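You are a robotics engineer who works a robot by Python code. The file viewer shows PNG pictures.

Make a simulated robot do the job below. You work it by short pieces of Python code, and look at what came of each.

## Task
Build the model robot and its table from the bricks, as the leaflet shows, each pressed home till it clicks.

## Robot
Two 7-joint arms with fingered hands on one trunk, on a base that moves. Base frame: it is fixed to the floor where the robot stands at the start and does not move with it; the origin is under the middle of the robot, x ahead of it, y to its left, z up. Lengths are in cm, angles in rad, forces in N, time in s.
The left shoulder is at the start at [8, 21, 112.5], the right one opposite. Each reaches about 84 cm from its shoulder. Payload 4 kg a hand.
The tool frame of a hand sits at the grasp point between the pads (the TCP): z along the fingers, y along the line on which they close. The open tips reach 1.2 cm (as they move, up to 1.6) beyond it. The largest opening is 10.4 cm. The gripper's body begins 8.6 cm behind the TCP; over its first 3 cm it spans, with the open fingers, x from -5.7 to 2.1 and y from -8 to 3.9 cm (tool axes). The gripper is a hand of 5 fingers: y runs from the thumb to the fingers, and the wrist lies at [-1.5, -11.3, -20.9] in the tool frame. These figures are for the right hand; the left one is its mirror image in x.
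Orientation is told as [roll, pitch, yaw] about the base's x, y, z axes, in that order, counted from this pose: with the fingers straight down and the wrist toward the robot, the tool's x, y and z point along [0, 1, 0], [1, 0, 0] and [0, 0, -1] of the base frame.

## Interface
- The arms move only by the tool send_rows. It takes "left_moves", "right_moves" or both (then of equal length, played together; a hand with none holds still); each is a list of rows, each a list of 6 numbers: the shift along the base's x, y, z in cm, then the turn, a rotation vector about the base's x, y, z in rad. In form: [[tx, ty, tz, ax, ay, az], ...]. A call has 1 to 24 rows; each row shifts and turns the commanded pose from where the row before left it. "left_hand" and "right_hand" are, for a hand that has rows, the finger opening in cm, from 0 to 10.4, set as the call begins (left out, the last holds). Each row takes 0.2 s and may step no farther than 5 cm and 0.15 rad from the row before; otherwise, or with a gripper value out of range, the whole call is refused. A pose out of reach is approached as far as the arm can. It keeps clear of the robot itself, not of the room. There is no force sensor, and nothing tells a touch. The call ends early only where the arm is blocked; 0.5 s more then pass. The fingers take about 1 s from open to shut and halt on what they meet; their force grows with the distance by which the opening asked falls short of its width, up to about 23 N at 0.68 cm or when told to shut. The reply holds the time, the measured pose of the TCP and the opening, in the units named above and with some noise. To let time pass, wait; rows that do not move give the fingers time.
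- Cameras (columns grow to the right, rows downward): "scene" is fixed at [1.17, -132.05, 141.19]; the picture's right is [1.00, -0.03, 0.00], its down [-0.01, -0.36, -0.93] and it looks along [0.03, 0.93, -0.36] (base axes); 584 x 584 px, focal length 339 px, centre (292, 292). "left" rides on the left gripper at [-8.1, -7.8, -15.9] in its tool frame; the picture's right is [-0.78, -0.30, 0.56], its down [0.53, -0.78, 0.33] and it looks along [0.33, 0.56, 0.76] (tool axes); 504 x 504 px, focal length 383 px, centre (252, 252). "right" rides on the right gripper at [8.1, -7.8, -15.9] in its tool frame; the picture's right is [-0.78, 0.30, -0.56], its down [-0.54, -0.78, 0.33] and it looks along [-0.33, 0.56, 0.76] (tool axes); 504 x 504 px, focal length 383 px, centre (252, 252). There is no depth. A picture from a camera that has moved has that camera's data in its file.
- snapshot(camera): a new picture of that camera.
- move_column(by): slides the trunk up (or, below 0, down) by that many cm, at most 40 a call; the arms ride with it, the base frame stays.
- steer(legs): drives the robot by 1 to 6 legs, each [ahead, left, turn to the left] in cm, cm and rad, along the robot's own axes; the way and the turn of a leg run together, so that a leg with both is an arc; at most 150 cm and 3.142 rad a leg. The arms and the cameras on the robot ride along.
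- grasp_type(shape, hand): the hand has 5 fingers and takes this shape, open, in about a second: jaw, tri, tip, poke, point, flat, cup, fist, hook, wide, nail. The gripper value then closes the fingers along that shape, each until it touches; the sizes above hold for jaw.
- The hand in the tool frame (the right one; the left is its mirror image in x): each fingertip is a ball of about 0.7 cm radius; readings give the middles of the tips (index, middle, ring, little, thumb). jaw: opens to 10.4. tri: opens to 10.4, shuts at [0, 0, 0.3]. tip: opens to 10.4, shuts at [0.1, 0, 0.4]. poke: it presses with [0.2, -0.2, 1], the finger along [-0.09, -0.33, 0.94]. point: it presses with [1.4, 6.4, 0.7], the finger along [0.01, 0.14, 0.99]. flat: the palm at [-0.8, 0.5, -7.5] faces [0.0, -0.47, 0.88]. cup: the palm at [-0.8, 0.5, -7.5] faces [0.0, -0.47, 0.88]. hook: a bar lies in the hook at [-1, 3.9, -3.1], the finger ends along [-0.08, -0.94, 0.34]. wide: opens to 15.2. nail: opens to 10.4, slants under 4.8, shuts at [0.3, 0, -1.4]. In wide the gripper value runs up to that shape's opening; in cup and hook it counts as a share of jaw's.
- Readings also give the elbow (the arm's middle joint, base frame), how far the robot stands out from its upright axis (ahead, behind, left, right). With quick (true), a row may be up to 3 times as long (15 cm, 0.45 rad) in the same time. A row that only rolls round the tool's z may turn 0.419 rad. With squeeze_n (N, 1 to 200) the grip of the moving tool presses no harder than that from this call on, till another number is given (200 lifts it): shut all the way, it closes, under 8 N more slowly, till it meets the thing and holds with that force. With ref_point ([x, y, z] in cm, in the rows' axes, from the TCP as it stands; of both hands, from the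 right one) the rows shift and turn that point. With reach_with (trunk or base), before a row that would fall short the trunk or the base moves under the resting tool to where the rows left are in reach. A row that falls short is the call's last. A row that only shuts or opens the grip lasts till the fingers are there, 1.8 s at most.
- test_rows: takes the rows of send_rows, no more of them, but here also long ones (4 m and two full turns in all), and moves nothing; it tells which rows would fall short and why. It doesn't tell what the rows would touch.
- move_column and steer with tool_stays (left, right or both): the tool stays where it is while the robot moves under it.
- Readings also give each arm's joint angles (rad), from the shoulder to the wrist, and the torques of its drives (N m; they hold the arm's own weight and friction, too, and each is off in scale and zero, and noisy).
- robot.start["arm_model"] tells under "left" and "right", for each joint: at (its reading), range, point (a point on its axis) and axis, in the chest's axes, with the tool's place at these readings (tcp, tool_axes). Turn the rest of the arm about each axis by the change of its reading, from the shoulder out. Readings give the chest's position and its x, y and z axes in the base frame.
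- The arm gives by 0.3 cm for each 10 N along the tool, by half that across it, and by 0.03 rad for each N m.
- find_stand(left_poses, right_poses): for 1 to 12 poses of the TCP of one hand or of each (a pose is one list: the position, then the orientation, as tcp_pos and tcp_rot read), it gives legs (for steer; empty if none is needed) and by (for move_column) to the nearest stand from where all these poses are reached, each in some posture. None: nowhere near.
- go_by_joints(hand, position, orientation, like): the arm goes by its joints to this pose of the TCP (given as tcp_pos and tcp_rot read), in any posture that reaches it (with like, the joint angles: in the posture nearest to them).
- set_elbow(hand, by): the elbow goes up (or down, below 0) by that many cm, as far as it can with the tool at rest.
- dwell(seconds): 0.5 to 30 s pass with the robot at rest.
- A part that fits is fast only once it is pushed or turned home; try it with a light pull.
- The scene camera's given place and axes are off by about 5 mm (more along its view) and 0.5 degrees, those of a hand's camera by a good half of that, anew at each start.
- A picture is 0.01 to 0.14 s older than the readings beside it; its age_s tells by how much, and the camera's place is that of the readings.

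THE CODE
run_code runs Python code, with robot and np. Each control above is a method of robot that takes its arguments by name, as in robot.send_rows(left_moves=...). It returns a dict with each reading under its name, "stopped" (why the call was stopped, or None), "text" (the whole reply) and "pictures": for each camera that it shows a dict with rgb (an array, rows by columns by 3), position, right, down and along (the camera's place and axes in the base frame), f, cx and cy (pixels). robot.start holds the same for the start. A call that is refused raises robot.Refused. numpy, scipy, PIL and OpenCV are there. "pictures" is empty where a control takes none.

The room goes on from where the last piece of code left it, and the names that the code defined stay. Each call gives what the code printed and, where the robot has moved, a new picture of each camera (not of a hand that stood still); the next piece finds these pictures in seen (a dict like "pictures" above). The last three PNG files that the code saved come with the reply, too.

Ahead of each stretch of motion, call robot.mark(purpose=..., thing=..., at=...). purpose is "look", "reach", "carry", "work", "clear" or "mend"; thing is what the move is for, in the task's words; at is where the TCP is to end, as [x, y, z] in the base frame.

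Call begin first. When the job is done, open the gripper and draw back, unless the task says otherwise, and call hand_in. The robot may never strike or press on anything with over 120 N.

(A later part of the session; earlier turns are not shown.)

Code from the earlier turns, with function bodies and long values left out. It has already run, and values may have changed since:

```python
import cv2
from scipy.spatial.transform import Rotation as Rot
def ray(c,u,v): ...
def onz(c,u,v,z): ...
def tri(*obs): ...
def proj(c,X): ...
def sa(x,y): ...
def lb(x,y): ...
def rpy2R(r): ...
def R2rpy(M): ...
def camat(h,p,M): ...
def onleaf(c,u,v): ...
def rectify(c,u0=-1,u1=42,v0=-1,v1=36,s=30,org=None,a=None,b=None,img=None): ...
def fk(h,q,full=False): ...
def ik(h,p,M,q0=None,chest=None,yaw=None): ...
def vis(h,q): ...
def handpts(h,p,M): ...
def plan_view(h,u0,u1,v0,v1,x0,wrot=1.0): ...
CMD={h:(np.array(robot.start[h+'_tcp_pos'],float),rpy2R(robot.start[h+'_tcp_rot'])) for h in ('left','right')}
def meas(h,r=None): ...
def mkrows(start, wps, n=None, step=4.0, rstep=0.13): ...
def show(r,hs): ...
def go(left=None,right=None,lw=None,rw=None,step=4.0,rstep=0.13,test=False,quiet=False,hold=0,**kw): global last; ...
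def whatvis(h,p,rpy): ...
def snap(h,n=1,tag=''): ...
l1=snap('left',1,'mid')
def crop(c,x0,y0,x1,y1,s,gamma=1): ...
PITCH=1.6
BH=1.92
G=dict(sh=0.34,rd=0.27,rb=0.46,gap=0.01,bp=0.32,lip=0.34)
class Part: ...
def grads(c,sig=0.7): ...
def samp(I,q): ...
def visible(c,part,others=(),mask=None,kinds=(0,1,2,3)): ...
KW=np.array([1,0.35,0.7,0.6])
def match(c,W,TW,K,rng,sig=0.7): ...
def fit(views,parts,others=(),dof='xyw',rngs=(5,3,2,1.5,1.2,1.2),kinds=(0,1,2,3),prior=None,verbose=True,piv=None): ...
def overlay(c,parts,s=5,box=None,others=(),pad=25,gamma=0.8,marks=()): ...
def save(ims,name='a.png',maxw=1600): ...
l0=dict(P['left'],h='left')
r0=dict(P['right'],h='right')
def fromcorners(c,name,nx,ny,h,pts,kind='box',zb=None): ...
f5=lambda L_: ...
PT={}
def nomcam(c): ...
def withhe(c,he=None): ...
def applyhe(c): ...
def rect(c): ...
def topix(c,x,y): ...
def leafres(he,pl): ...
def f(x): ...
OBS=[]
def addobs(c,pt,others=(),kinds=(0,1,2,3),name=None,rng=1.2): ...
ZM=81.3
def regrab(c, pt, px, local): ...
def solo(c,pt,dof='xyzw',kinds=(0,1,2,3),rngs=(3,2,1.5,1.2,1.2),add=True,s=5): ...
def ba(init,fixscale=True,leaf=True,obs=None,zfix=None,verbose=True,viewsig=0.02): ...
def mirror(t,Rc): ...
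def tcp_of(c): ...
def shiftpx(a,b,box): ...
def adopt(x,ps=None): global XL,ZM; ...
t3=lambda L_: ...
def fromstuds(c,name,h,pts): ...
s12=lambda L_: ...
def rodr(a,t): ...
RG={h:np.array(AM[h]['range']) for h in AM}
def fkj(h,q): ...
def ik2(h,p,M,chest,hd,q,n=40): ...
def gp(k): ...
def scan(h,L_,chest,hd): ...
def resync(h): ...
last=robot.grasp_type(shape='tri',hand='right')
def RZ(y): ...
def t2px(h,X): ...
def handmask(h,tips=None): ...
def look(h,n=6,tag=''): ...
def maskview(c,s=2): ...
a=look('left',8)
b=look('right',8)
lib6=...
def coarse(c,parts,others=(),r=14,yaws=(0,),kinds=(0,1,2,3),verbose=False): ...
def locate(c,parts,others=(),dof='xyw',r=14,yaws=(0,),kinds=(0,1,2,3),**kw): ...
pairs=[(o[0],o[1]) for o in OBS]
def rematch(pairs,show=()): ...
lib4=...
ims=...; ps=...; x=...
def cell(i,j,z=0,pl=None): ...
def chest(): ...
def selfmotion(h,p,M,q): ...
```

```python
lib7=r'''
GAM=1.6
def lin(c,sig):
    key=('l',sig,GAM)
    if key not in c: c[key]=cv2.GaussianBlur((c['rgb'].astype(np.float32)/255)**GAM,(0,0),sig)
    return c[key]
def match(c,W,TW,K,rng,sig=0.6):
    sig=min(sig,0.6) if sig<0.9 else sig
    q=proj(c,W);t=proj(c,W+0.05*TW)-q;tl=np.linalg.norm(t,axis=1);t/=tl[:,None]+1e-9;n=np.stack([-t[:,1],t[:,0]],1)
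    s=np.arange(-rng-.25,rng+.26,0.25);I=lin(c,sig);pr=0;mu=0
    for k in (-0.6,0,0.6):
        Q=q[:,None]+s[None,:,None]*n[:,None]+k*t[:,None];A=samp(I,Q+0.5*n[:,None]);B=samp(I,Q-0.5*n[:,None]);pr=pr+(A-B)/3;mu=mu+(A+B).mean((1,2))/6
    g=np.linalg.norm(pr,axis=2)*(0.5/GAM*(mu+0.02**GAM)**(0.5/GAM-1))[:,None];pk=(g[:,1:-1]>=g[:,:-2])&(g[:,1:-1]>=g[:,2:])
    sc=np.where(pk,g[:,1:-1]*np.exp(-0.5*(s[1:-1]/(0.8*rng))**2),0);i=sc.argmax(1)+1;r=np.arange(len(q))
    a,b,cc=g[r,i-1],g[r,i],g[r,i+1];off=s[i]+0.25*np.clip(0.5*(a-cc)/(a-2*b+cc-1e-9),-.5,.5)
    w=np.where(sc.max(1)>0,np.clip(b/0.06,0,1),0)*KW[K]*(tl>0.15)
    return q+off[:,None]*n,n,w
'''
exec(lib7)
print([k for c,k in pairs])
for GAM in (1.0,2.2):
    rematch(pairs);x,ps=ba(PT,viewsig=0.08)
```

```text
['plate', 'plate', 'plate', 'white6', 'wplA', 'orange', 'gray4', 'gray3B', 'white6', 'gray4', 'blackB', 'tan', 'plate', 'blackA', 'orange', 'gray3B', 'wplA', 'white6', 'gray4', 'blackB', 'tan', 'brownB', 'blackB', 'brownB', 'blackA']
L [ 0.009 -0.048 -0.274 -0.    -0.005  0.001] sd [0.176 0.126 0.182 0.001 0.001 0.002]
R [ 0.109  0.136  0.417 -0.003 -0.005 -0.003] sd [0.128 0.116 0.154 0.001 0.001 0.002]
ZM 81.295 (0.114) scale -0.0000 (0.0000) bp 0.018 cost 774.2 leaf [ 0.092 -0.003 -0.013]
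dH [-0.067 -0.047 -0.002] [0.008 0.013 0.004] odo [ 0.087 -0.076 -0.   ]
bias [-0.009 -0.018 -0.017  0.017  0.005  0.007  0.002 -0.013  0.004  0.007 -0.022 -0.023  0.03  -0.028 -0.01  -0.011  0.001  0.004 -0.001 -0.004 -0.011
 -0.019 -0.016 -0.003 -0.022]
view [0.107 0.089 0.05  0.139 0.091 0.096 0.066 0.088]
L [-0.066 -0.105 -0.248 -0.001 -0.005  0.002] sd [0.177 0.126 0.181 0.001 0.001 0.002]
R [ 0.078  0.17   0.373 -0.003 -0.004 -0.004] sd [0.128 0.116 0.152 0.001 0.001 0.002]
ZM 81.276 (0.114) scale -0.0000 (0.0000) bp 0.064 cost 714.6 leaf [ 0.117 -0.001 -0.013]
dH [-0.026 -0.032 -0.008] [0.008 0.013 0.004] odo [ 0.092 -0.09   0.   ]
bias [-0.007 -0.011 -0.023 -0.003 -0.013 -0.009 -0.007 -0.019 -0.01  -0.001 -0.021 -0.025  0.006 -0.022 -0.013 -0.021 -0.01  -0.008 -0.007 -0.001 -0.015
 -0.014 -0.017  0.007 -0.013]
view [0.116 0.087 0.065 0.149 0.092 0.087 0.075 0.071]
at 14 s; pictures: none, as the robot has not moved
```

```python
GAM=2.2;G['gap']=0.02;G['sh']=0.44;PT['plate'].h=0.6
rematch(pairs);x,ps=ba(PT,viewsig=0.08);adopt(x,ps)
def hand_est(c):
    """best estimate of the hand's pose when the picture was taken, and the picture's own (camera) estimate"""
    p,M=tcp_of(c);pr,Mr=c['rd'];return (p+pr)/2,Rot.from_matrix([M,Mr]).mean().as_matrix()
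def intool(c,pt):
    p,M=tcp_of(c);return M.T@(pt.p-p),M.T@pt.R
locate(a,PT['blackB'],r=6);locate(b,PT['blackA'],r=6)
pa_,Ma_=tcp_of(a);print('hand',pa_,R2rpy(Ma_),'cmd',CMD['left'][0],'read',a['rd'][0])
off=CMD['left'][0]-pa_;offz=CMD['left'][0][2]-hand_est(a)[0][2]
robot.mark(purpose='reach',thing='first black 2x4 brick',at=[*PT['blackB'].p[:2],ZM+1.8])
last=robot.set_elbow(hand='left',by=14);print(last['left_elbow'],last['left_joint angles']);show(last,['left'])
tg=PT['blackB'].p+[0,0,1.8];yw=PT['blackB'].yaw+np.pi/2
d=tg-np.array(last['left_tcp_pos']);print(d)
go(left=[(CMD['left'][0]+d,RZ(yw))],step=2.0)
a=look('left');q=PT['blackB'].copy();locate(a,q);print(intool(a,q),tcp_of(a)[0]);save(overlay(a,[q],5,pad=50))
```

```text
L [-0.028 -0.113 -0.255 -0.001 -0.005  0.   ] sd [0.176 0.126 0.181 0.001 0.001 0.002]
R [ 0.084  0.146  0.374 -0.003 -0.004 -0.004] sd [0.128 0.116 0.152 0.001 0.001 0.002]
ZM 81.301 (0.113) scale -0.0000 (0.0000) bp 0.000 cost 696.1 leaf [ 0.127 -0.002 -0.014]
dH [-0.024 -0.034  0.   ] [0.008 0.011 0.004] odo [ 0.08  -0.079 -0.   ]
bias [ 0.001 -0.004 -0.012  0.005 -0.003 -0.001  0.002 -0.009 -0.001  0.008 -0.015 -0.015  0.023 -0.014 -0.005 -0.011 -0.     0.001  0.001 -0.007 -0.005
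 -0.006 -0.007  0.015 -0.004]
view [0.109 0.086 0.057 0.148 0.095 0.086 0.063 0.078]
fit blackB   p [52.271 19.656 81.301] yaw -1.476 tilt [0. 0.] moved [-0.021  0.022  0.003] rms 0.25 q 0.43 n 305
fit blackA   p [ 57.823 -34.695  81.301] yaw -0.884 tilt [0. 0.] moved [-0.021 -0.022  0.   ] rms 0.30 q 0.35 n 302
hand [52.405 19.181 88.418] [ 0.003 -0.002  0.113] cmd [52.393 19.357 88.429] read [52.27 19.17 88.26]
[46.58, 48.76, 107.65] [0.407, 1.401, -1.625, 2.107, 0.759, -1.751, 1.744]
left t 15.7 pos [52.25 19.16 88.25] rot [0.003 0.001 0.112] err [-0.143 -0.197 -0.179] [ 0.003  0.001 -0.   ] w 4.89 stop None
[ 0.021  0.496 -5.149]
left t 16.7 pos [52.19 19.67 83.15] rot [-0.004  0.002  0.094] err [-0.223 -0.183 -0.13 ] [-0.004  0.002 -0.001] w 4.89 stop None
fit blackB   p [52.317 19.795 81.301] yaw -1.475 tilt [0. 0.] moved [-0.001  0.027  0.   ] rms 0.27 q 0.40 n 271
(array([0.006, 0.001, 2.059]), array([[-1.   ,  0.001, -0.004],
       [ 0.001,  1.   , -0.001],
       [ 0.004, -0.001, -1.   ]])) [52.318 19.797 83.36 ]
at 17 s; pictures: scene, left, a.png
```

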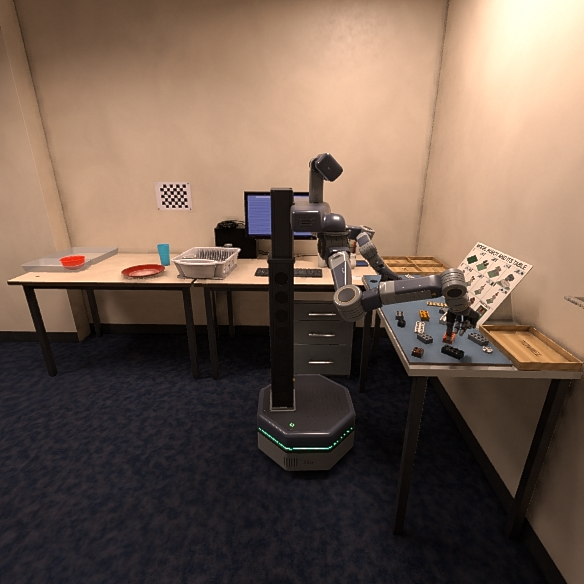

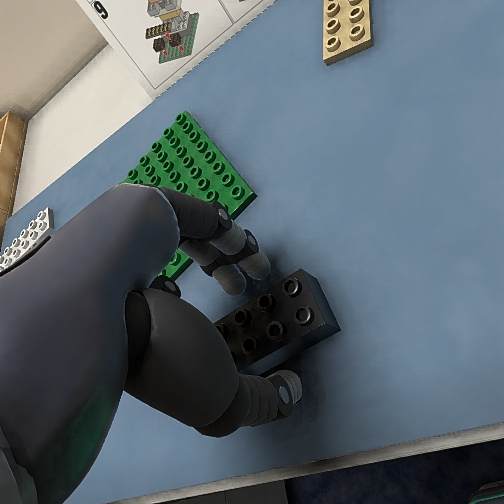

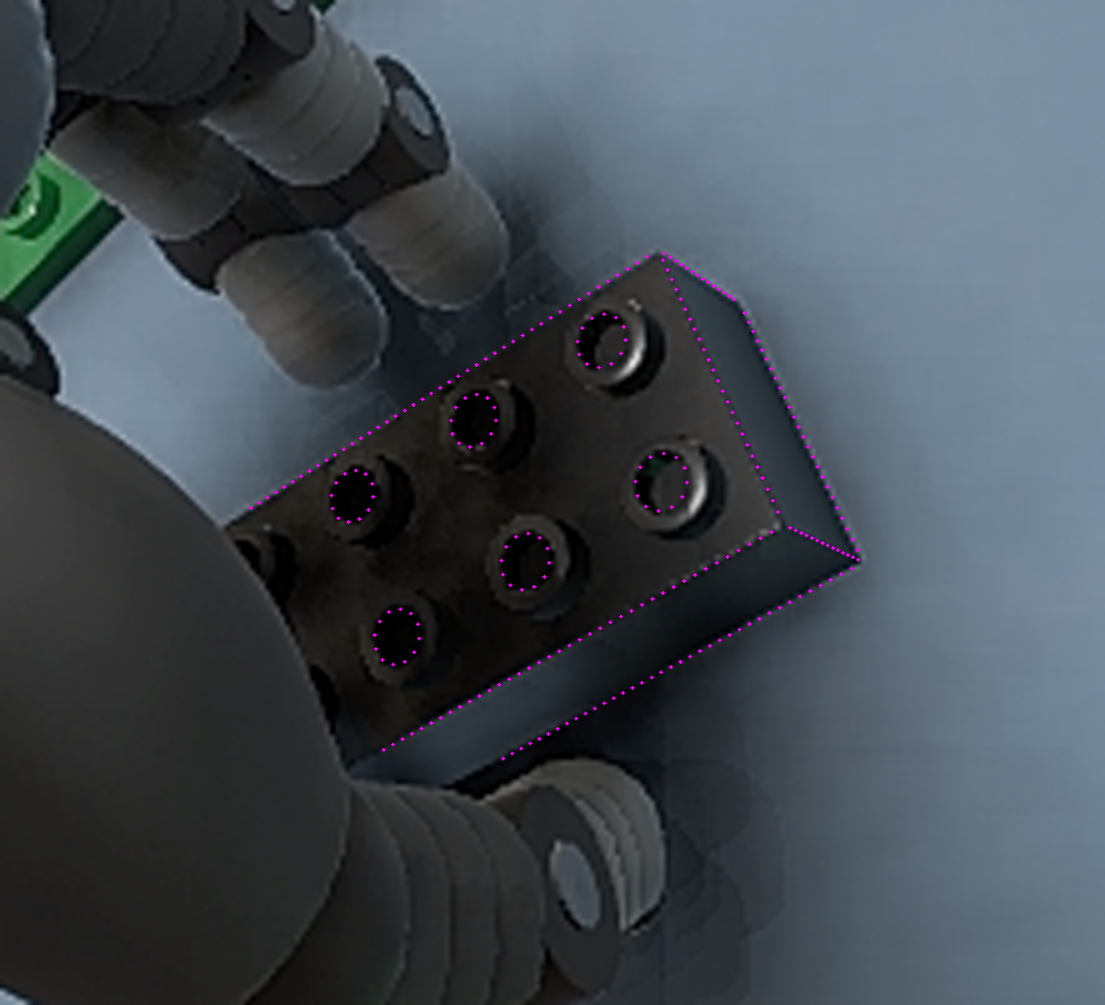

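```python
def rel(h,d=(0,0,0),rv=(0,0,0)): return (CMD[h][0]+np.array(d,float),Rot.from_rotvec(rv).as_matrix()@CMD[h][1])
def grip(h,w,n=1,**kw):
    global last
    last=robot.send_rows(**{h+'_moves':[[0.]*6]*n,h+'_hand':float(w)},**kw);show(last,[h]);print(' tips',[last[h+'_fingertips'][k] for k in (0,1,4)],'tq',last[h+'_joint torques'])
go(left=[rel('left',(0,0,-0.2))],lw=3.9,quiet=True)
grip('left',2.3)
g1=look('left');q1=PT['blackB'].copy();locate(g1,q1);print(intool(g1,q1),tcp_of(g1)[0])
TG=cell(1.5,6.5);print(TG)
robot.mark(purpose='carry',thing='first black 2x4 brick',at=[*TG[:2],TG[2]+1.8])
py=PT['plate'].yaw-np.pi/2
off=CMD['left'][0]-hand_est(g1)[0]
hov=TG+[0,0,1.75+1.2]+off
go(left=[rel('left',(0.3,0.4,3.6)),(hov+[-1,-1,2.0],RZ(py)),(hov,RZ(py))],step=3.0,hold=1)
g2=look('left')
save([overlay(g1,[q1],4,pad=50),crop(g2,150,130,450,430,4,0.7)],maxw=2200)
```

```text
left t 18.5 pos [52.26 19.7  83.06] rot [-0.005 -0.001  0.094] err [-0.153 -0.153 -0.02 ] [-0.005 -0.001 -0.001] w 2.61 stop None
 tips [[-0.85, 1.92, 0.39], [0.89, 1.88, 0.31], [-0.09, -1.67, 0.24]] tq [-0.59, 8.71, 3.09, 3.06, -0.03, 0.05, -0.08]
fit blackB   p [52.449 19.685 81.301] yaw -1.441 tilt [0. 0.] moved [-0.114 -0.014  0.035] rms 0.34 q 0.31 n 185
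(array([-0.049,  0.099,  1.78 ]), array([[-0.999,  0.034, -0.002],
       [ 0.034,  0.999,  0.001],
       [ 0.002,  0.001, -1.   ]])) [52.345 19.728 83.08 ]
[61.078 30.161 81.901]
left t 20.6 pos [61.13 30.21 85.2 ] rot [-0.003  0.003  0.303] err [-0.059 -0.09   0.339] [-0.004  0.002 -0.004] w 2.27 stop None
at 21 s; pictures: scene, left
```

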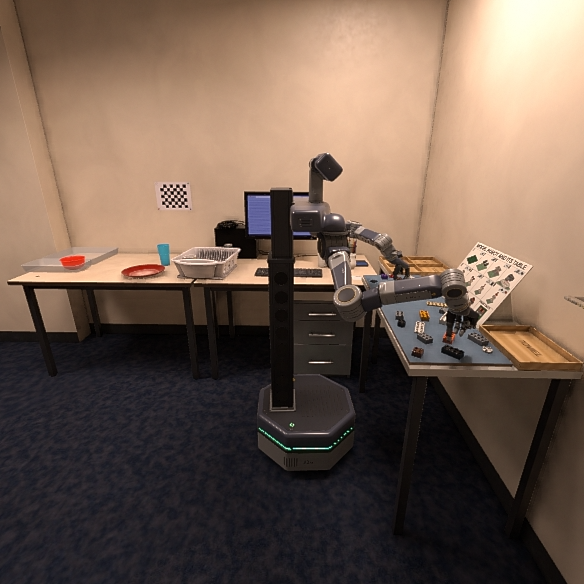

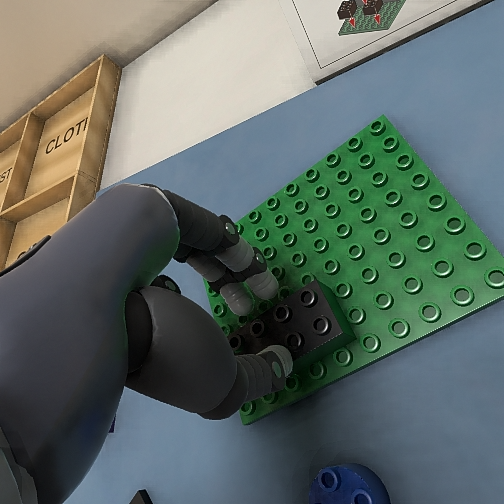

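```python
def held(c,pt,tl,Rl):
    p,M=tcp_of(c);return pt.copy(p+M@tl,M@Rl)
print(last['left_fingertips'])
hb=held(g2,PT['blackB'],*intool(g1,q1))
pl=PT['plate'].copy();locate(g2,pl,[hb],dof='xyzuvw',r=10)
locate(g2,hb,dof='xyzuvw',prior={'z':0.1},r=10);print(intool(g2,hb))
save([overlay(g1,[q1],6,pad=40),overlay(g2,[hb],6,pad=40)],'a.png',2200);save(overlay(g2,[pl],4,others=[hb]),'b.png')
```

```text
[[-0.84, 1.9, 0.42], [0.83, 1.78, 0.41], [2.46, -0.7, -5.54], [3.59, -0.81, -6.21], [0.08, -2.0, 0.32]]
fit plate    p [65.042 28.025 81.182] yaw 1.876 tilt [0.006 0.005] moved [ 0.047  0.067 -0.119 -0.005  0.006 -0.002] rms 0.24 q 0.42 n 1046
fit blackB   p [61.644 29.509 83.465] yaw -1.242 tilt [-0.037  0.035] moved [-0.018  0.007 -0.003 -0.034 -0.042 -0.012] rms 0.36 q 0.16 n 209
(array([-0.663,  0.365,  1.779]), array([[-0.999,  0.023,  0.043],
       [ 0.022,  0.999, -0.029],
       [-0.044, -0.028, -0.999]]))
at 21 s; pictures: b.png
```

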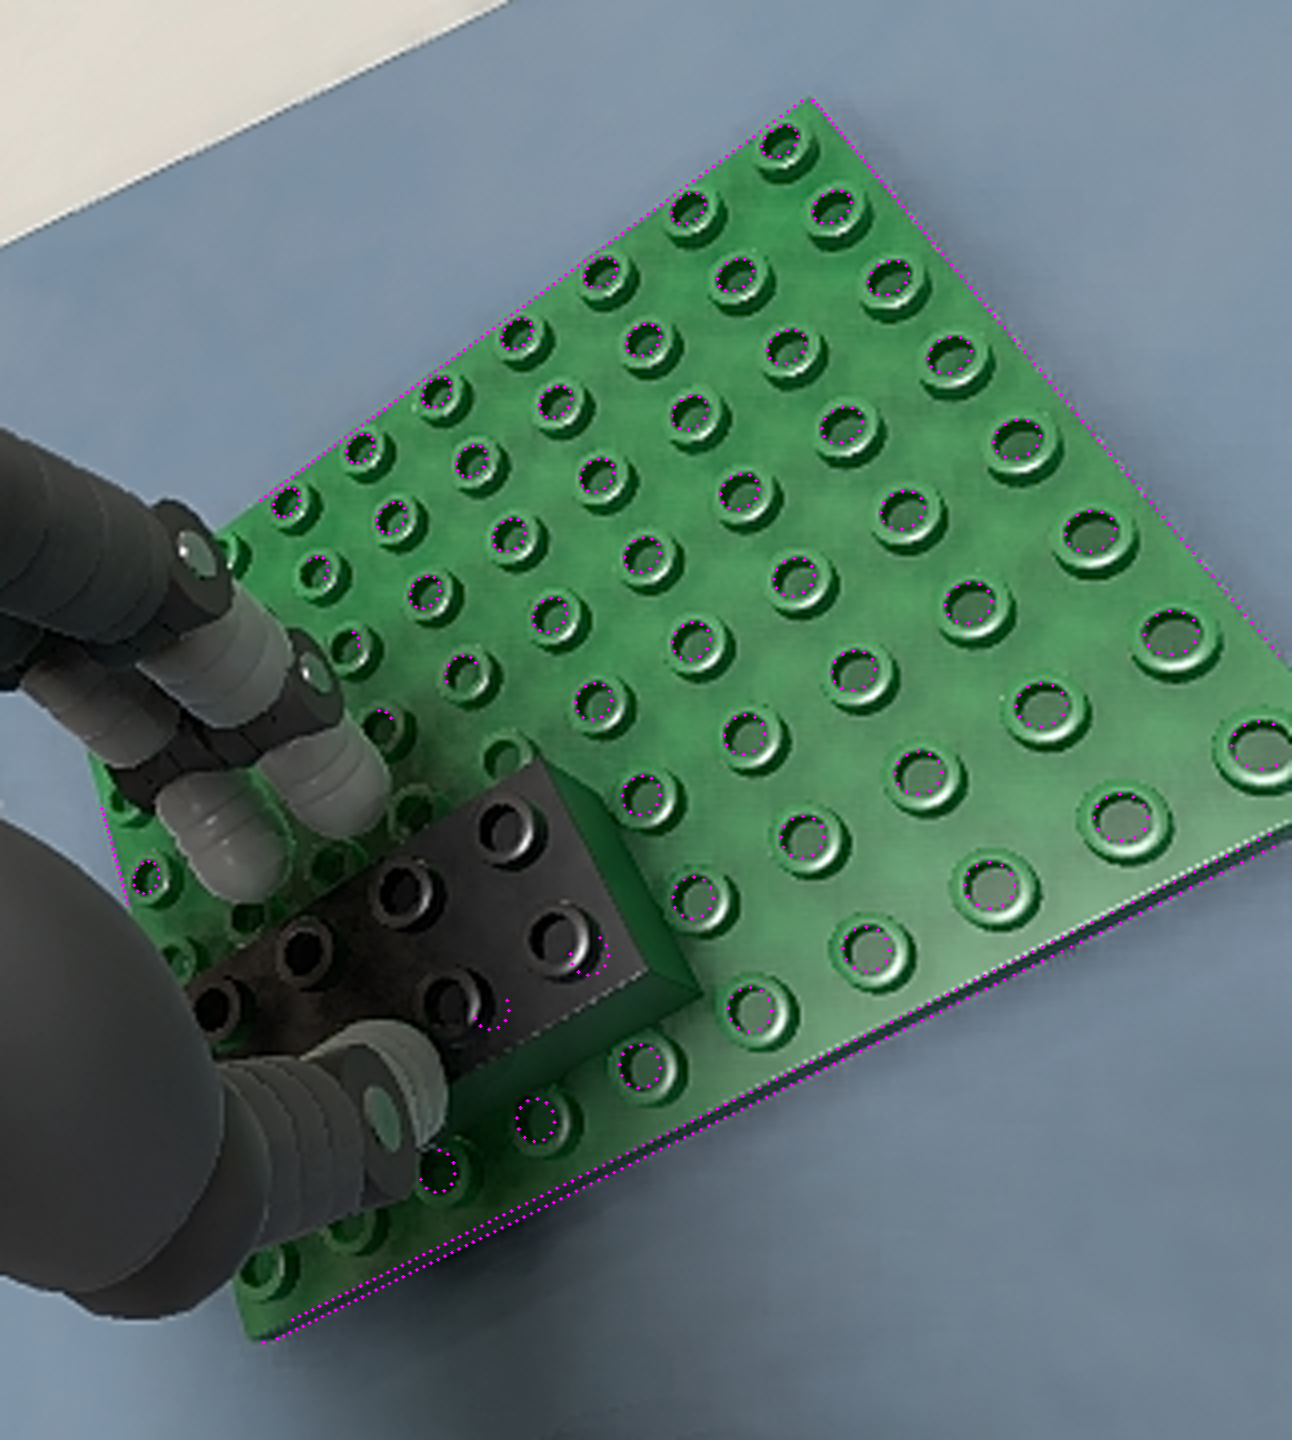

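```python
hb=PT['blackB'].copy(cell(1.5,6.5,0.2,pl),pl.R@np.diag([-1,-1,1.]))
regrab(g2,hb,(322,283),(3.18,1.58,BH))
locate(g2,hb,dof='xyzuvw',r=8,yaws=(-.06,-.03,0,.03,.06));print(intool(g2,hb))
def inplate(pt,pl):
    d=pl.R.T@(pt.p-pl.p);rv=Rot.from_matrix(pl.R.T@pt.R).as_euler('zyx');yw=(rv[0]+np.pi/4)%(np.pi/2)-np.pi/4
    return dict(i=round(3.5-d[1]/PITCH,3),j=round(4.5+d[0]/PITCH,3),z=round(d[2]-pl.h,3),yaw=round(yw,3),tilt=(pl.R.T@pt.R[:,2])[:2].round(3))
print(inplate(hb,pl))
save([overlay(g1,[q1],5,pad=40),overlay(g2,[hb],5,pad=40)],'a.png',2000)
save([crop(g1,190,230,360,420,5,.6),crop(g2,190,230,360,420,5,.6)],'b.png',2000)
```

```text
fit blackB   p [60.694 29.666 82.104] yaw -1.243 tilt [-0.005  0.01 ] moved [-0.009 -0.085  0.108 -0.005 -0.01  -0.007] rms 0.25 q 0.39 n 252
(array([-0.226, -0.486,  3.144]), array([[-1.   ,  0.021,  0.009],
       [ 0.021,  1.   , -0.006],
       [-0.009, -0.006, -1.   ]]))
{'i': np.float64(1.213), 'j': np.float64(6.293), 'z': np.float64(0.304), 'yaw': np.float64(0.023), 'tilt': array([0.008, 0.008])}
at 21 s; pictures: a.png, b.png
```

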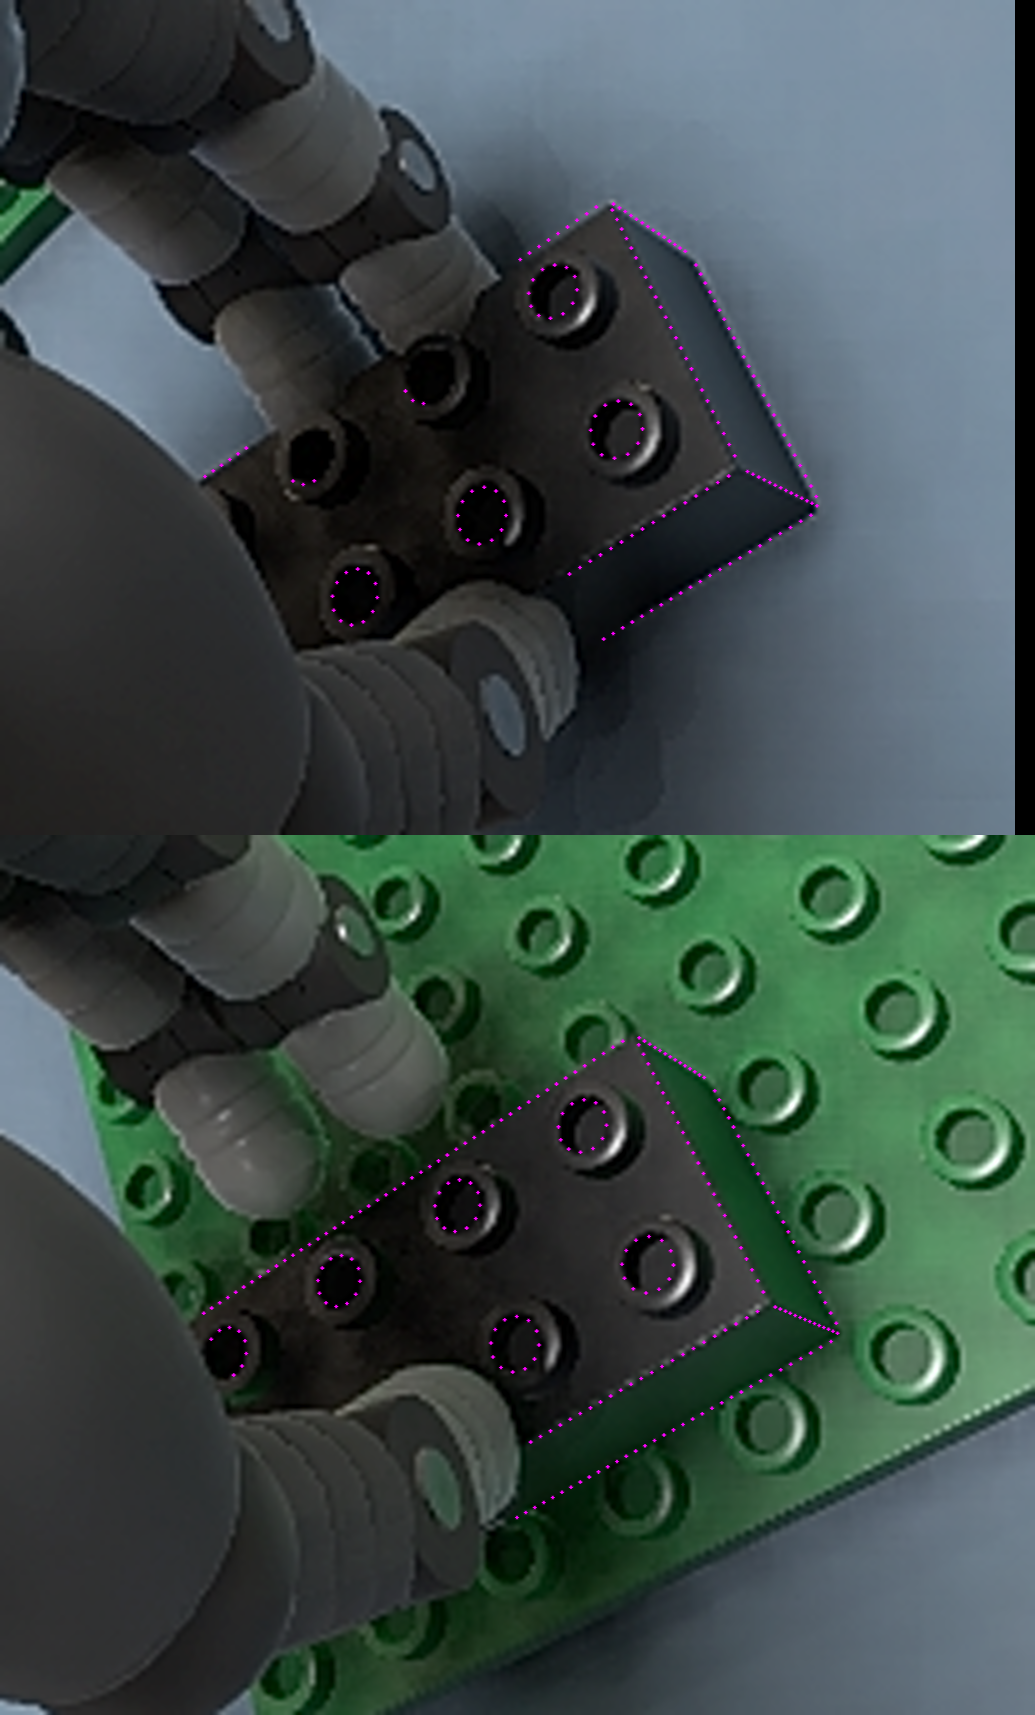

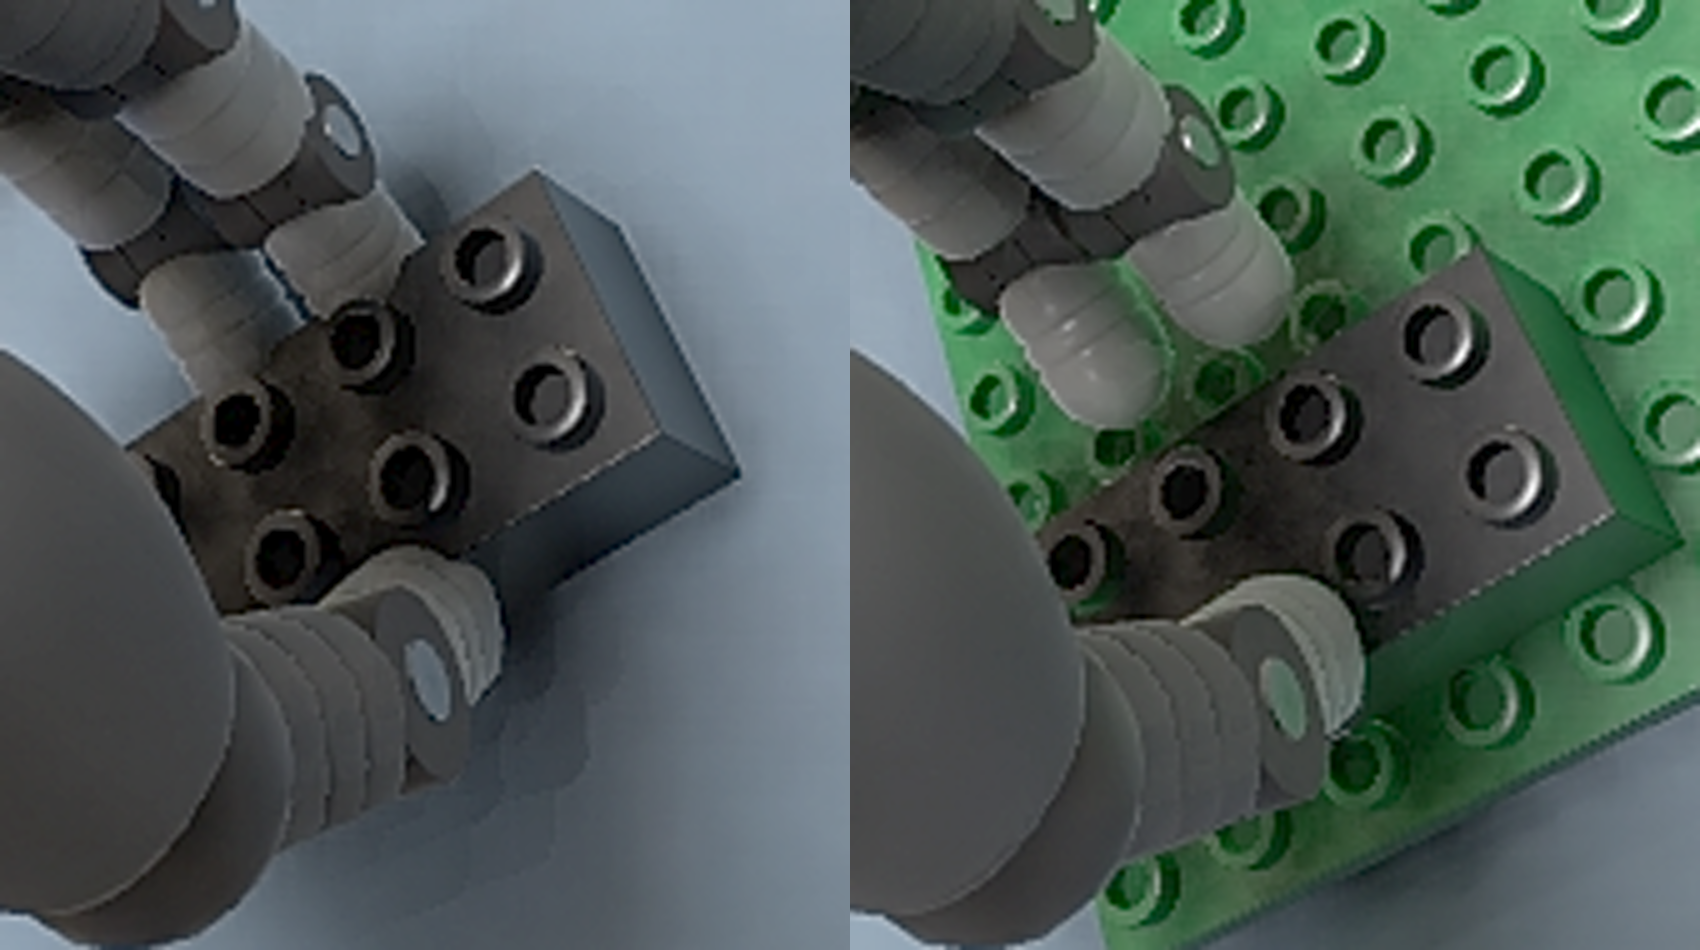

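```python
def setz(c,pt,z):
    # slide the part along the viewing ray to the height z
    top=pt.p+pt.R[:,2]*pt.h;cam=np.array(c['position']);k=(z+pt.h-cam[2])/(top[2]-cam[2]);pt.p=pt.p+(cam+(top-cam)*k-top)
setz(g2,hb,cell(1.2,6.3,0.42,pl)[2]);fit(g2,hb,rngs=(1.5,1.2));print(inplate(hb,pl))
def toolmove(c,pt,want,yaw=None):
    """command that brings the part to 'want' in the tool frame (same picture for both)"""
    h=c['h'];p,M=tcp_of(c);N=M if yaw is None else RZ(yaw)
    return (CMD[h][0]+(pt.p-N@np.array(want,float))-p,N@M.T@CMD[h][1])
W=toolmove(g2,hb,(0,0.0,1.5),hb.yaw+np.pi/2);print(W[0]-CMD['left'][0])
robot.mark(purpose='mend',thing='first black 2x4 brick',at=list(W[0]))
go(left=[(np.r_[W[0][:2],CMD['left'][0][2]],W[1])],lw=4.6,hold=1,quiet=True)
go(left=[W],step=1.0)
a=look('left');q=hb.copy();locate(a,q);print(intool(a,q)[0])
grip('left',0,squeeze_n=6)
g1=look('left');q1=q.copy();locate(g1,q1,dof='xyzuvw',prior={'z':.05});print(intool(g1,q1))
save([crop(a,190,230,360,420,5,.6),crop(g1,190,230,360,420,5,.6)],'b.png',2000)
```

```text
fit blackB   p [60.654 29.62  82.22 ] yaw -1.239 tilt [-0.005  0.01 ] moved [-0.01   0.019  0.004] rms 0.25 q 0.38 n 252
{'i': np.float64(1.18), 'j': np.float64(6.273), 'z': np.float64(0.42), 'yaw': np.float64(0.027), 'tilt': array([0.008, 0.008])}
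[-0.448 -0.416 -1.526]
left t 22.1 pos [60.54 29.87 83.43] rot [ 0.006 -0.008  0.333] err [-0.201 -0.014  0.095] [ 0.006 -0.002  0.   ] w 4.38 stop None
fit blackB   p [60.704 29.837 82.22 ] yaw -1.248 tilt [-0.005  0.01 ] moved [ 0.02  0.04 -0.01] rms 0.26 q 0.38 n 254
[-0.075  0.066  1.337]
left t 23.4 pos [60.85 29.89 83.68] rot [ 0.003 -0.014  0.335] err [0.109 0.006 0.345] [ 0.005 -0.008  0.002] w 1.68 stop None
 tips [[-1.02, 1.42, 0.55], [0.79, 1.67, 0.48], [-0.07, -2.3, 0.39]] tq [-1.16, 7.17, 1.4, 2.87, 1.01, 0.07, -0.17]
fit blackB   p [60.421 29.656 82.22 ] yaw -1.245 tilt [-0.019 -0.   ] moved [ 0.027  0.028 -0.     0.01  -0.014  0.004] rms 0.37 q 0.19 n 183
(array([-0.165, -0.375,  1.579]), array([[-1.   , -0.009,  0.009],
       [-0.009,  1.   , -0.004],
       [-0.009, -0.004, -1.   ]]))
at 23 s; pictures: scene, left, b.png
```

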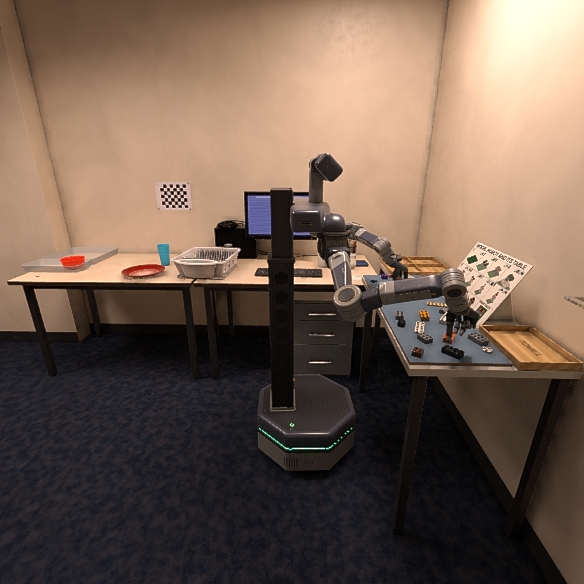

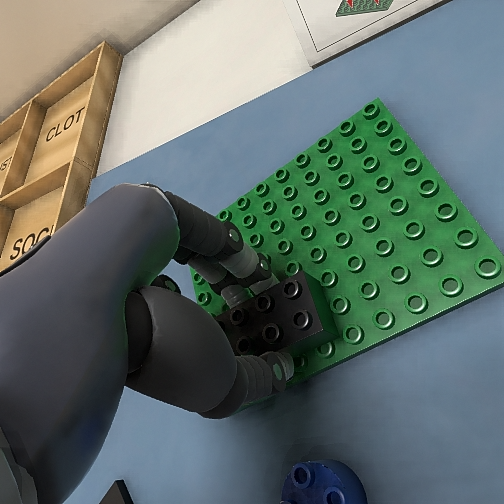

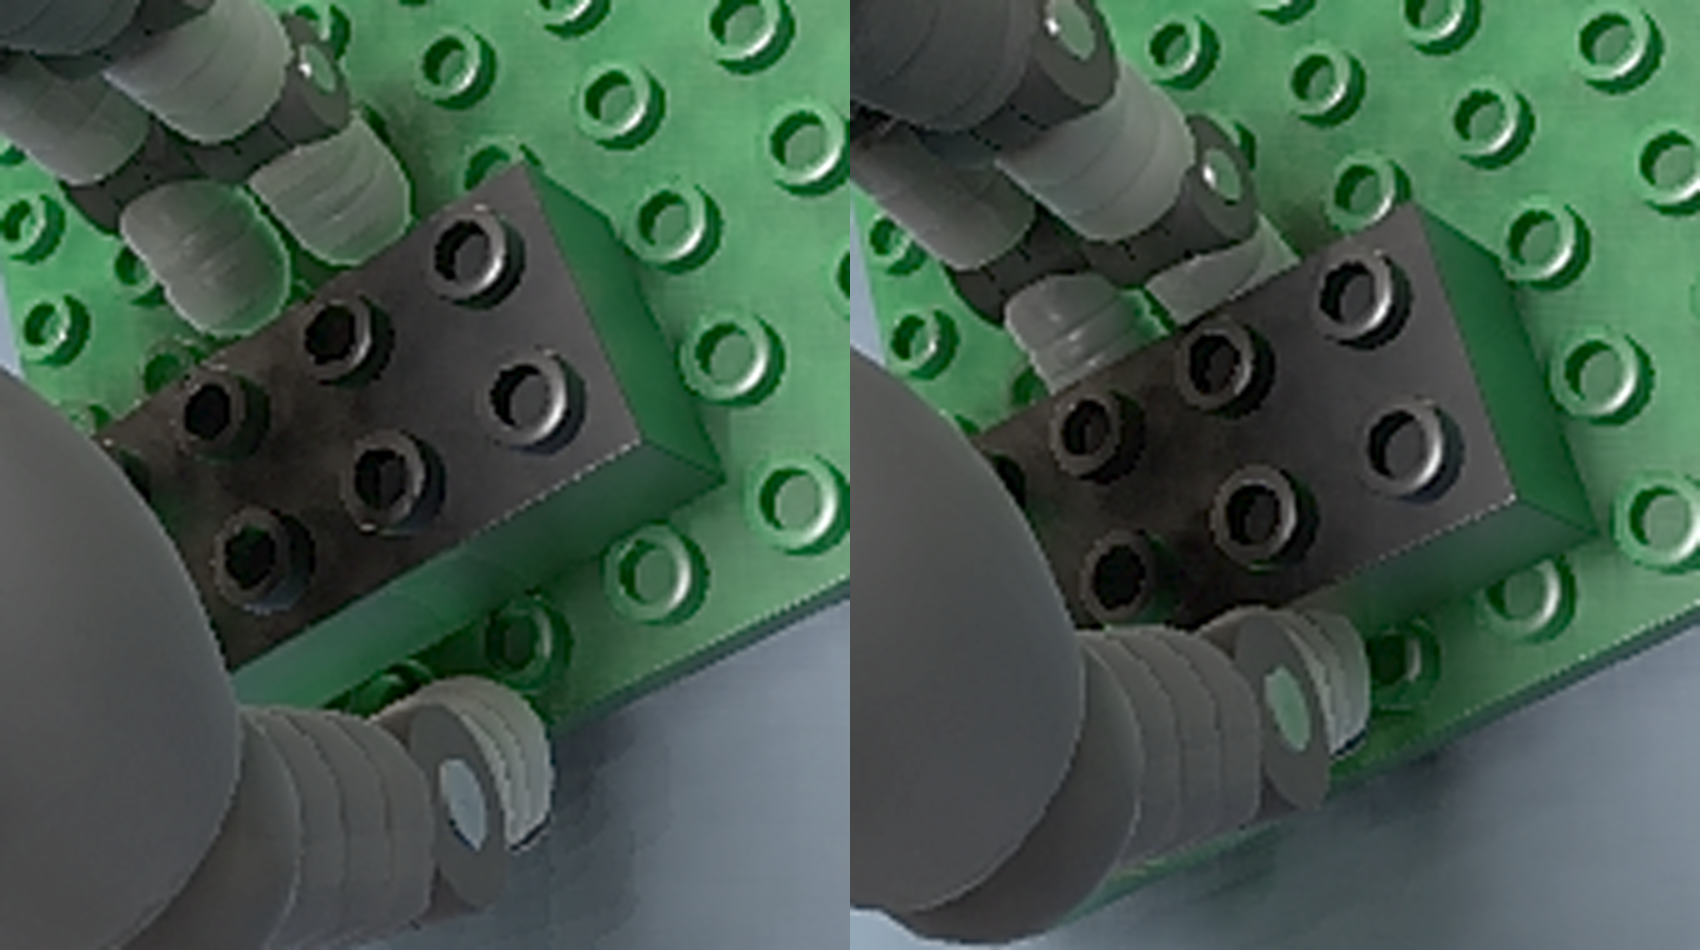

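```python
def balls(c,im,box,s):
    q,z=t2px(c['h'],c['tips'][[0,1,4]])
    for u,zz in zip(q,z): cv2.circle(im,tuple(int(v) for v in (u-box[:2])*s),int(383*0.7/zz*s),(255,255,0),1,cv2.LINE_AA)
    return im
def handview(c,parts=(),s=5,box=None,others=()):
    box=box or ((190,230,360,420) if c['h']=='left' else (144,230,314,420))
    return balls(c,overlay(c,list(parts),s,box,others,gamma=0.6),np.array(box),s)
go(left=[rel('left',(0,0,0.8))],hold=1);print(last['left_fingertips'],last['left_joint torques'])
g3=look('left');q3=held(g3,hb,*intool(g1,q1));locate(g3,q3,dof='xyzuvw',prior={'z':.2});print(intool(g3,q3))
save([handview(g2),handview(g3,[q3])],'a.png',2000)
```

```text
left t 24.3 pos [60.57 29.78 83.99] rot [ 0.004 -0.007  0.331] err [-0.171 -0.104 -0.145] [ 0.003 -0.001 -0.002] w 1.57 stop None
[[-0.88, 1.3, 0.48], [0.8, 1.63, 0.39], [2.53, -0.66, -6.14], [3.56, -0.84, -6.71], [0.15, -2.07, 0.32]] [-0.15, 11.09, 4.66, 2.4, -0.75, -0.02, -0.05]
fit blackB   p [60.215 29.696 82.437] yaw -1.264 tilt [-0.015 -0.004] moved [ 0.024  0.034 -0.031  0.004 -0.003 -0.017] rms 0.37 q 0.18 n 184
(array([-0.119, -0.38 ,  1.61 ]), array([[-1.   , -0.026,  0.007],
       [-0.026,  1.   , -0.008],
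       [-0.007, -0.008, -1.   ]]))
at 24 s; pictures: scene, left, a.png
```

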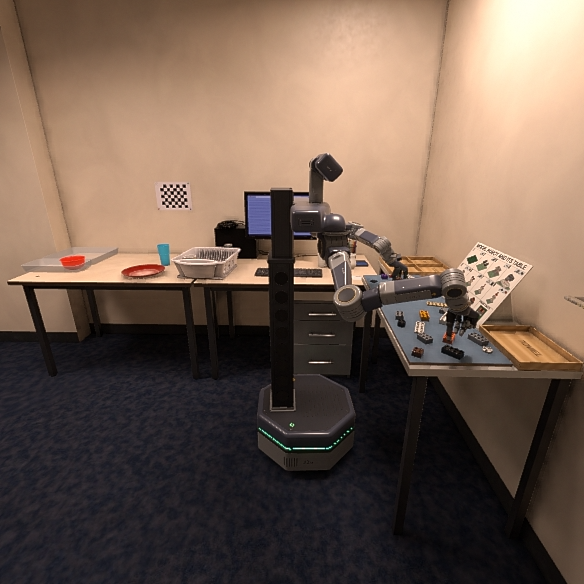

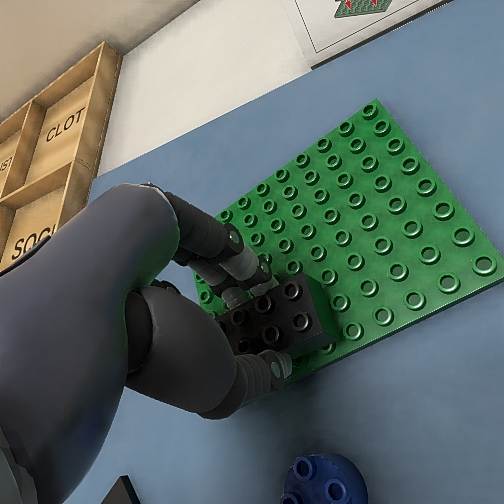

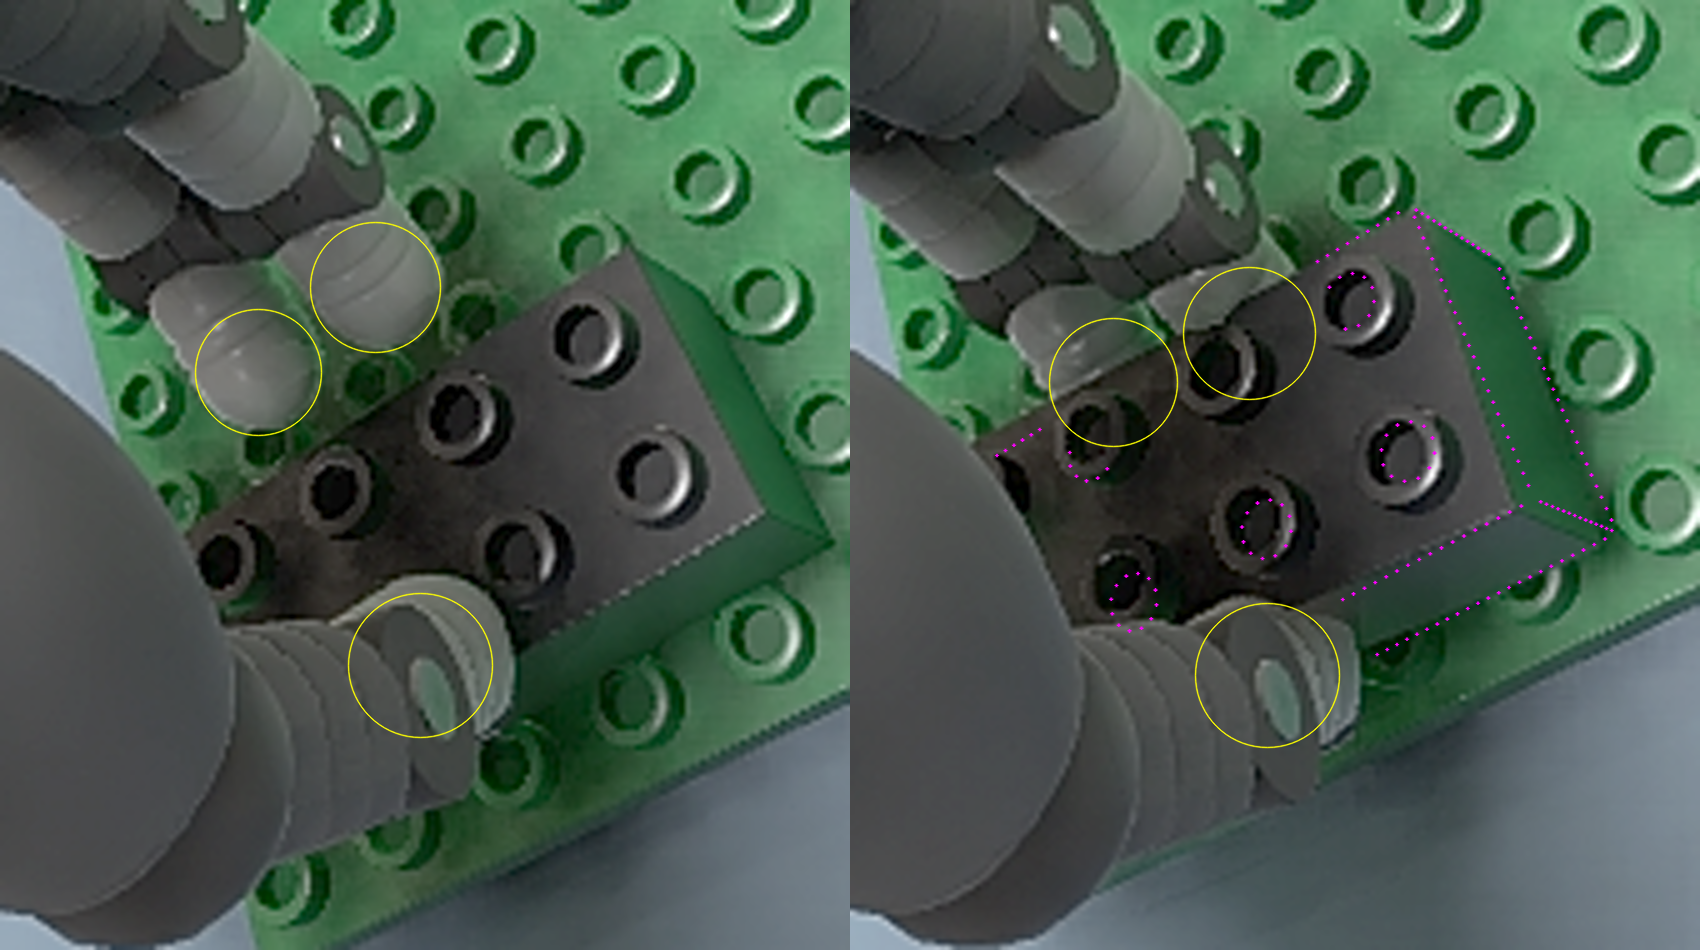

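```python
g3=look('left',24)
q3=held(g3,hb,*intool(g1,q1));locate(g3,q3,dof='xyw',yaws=np.arange(-.12,.13,.02),r=8);fit(g3,q3,dof='xyzuvw',prior={'z':.2},rngs=(1.8,1.5,1.2));print(intool(g3,q3))
pl=PT['plate'].copy();locate(g3,pl,[q3],dof='xyzuvw',r=10);print(inplate(q3,pl))
print(last['text'])
save([handview(g3,[q3],6),crop(g3,190,230,340,400,6,.5)],'a.png',2000)
```

```text
fit blackB   p [60.337 29.796 82.468] yaw -1.323 tilt [-0.012  0.001] moved [-0.016  0.029  0.003] rms 0.30 q 0.31 n 181
fit blackB   p [60.304 29.765 82.458] yaw -1.331 tilt [0.012 0.015] moved [ 0.012 -0.004 -0.01  -0.014  0.024 -0.008] rms 0.22 q 0.40 n 177
(array([-0.082, -0.273,  1.589]), array([[-0.995, -0.094,  0.015],
       [-0.093,  0.995,  0.023],
       [-0.017,  0.022, -1.   ]]))
fit plate    p [65.032 28.259 81.088] yaw 1.878 tilt [-0.013 -0.005] moved [ 0.078  0.035 -0.213  0.005 -0.013 -0.   ] rms 0.32 q 0.31 n 984
{'i': np.float64(0.98), 'j': np.float64(6.291), 'z': np.float64(0.823), 'yaw': np.float64(-0.067), 'tilt': array([ 0.012, -0.03 ])}
t: 24.3
left_tcp_pos: [60.57, 29.78, 83.99]
left_tcp_rot: [0.004, -0.007, 0.331]
left_grip_width: 1.57
left_shape: tri
left_fingertips: [[-0.88, 1.3, 0.48], [0.8, 1.63, 0.39], [2.53, -0.66, -6.14], [3.56, -0.84, -6.71], [0.15, -2.07, 0.32]]
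left_joint angles: [0.724, 1.367, -1.731, 1.932, 0.668, -1.511, 1.613]
left_joint torques: [-0.15, 11.09, 4.66, 2.4, -0.75, -0.02, -0.05]
left_elbow: [41.06, 56.45, 106.81]
right_tcp_pos: [57.35, -34.62, 88.76]
right_tcp_rot: [0.0, -0.004, 0.681]
right_grip_width: 4.83
right_shape: tri
right_fingertips: [[0.9, 3.21, 0.32], [-0.84, 3.08, 0.43], [-2.52, -0.63, -5.48], [-3.68, -0.87, -6.16], [0.03, -3.3, 0.36]]
right_joint angles: [1.422, 1.18, -1.077, 1.223, 1.573, -1.513, -0.998]
right_joint torques: [0.62, 13.35, 3.92, 2.07, 0.72, 0.37, 0.0]
right_elbow: [22.27, -34.04, 100.15]
left joints allow a turn about the tool's z of: [4.014, -1.745]
trunk travel left (down, up): [-50.0, 34.0]
robot x, y, heading: [11.85, 14.54, -0.005]
stands out: [53.5, 27.0, 48.0, 63.1]
chest position: [12.43, 14.37, 112.45]
chest axes: [[1.0, -0.0033, -0.0022], [0.0033, 1.0, 0.0009], [0.0022, -0.0009, 1.0]]
at 24 s; pictures: a.png
```

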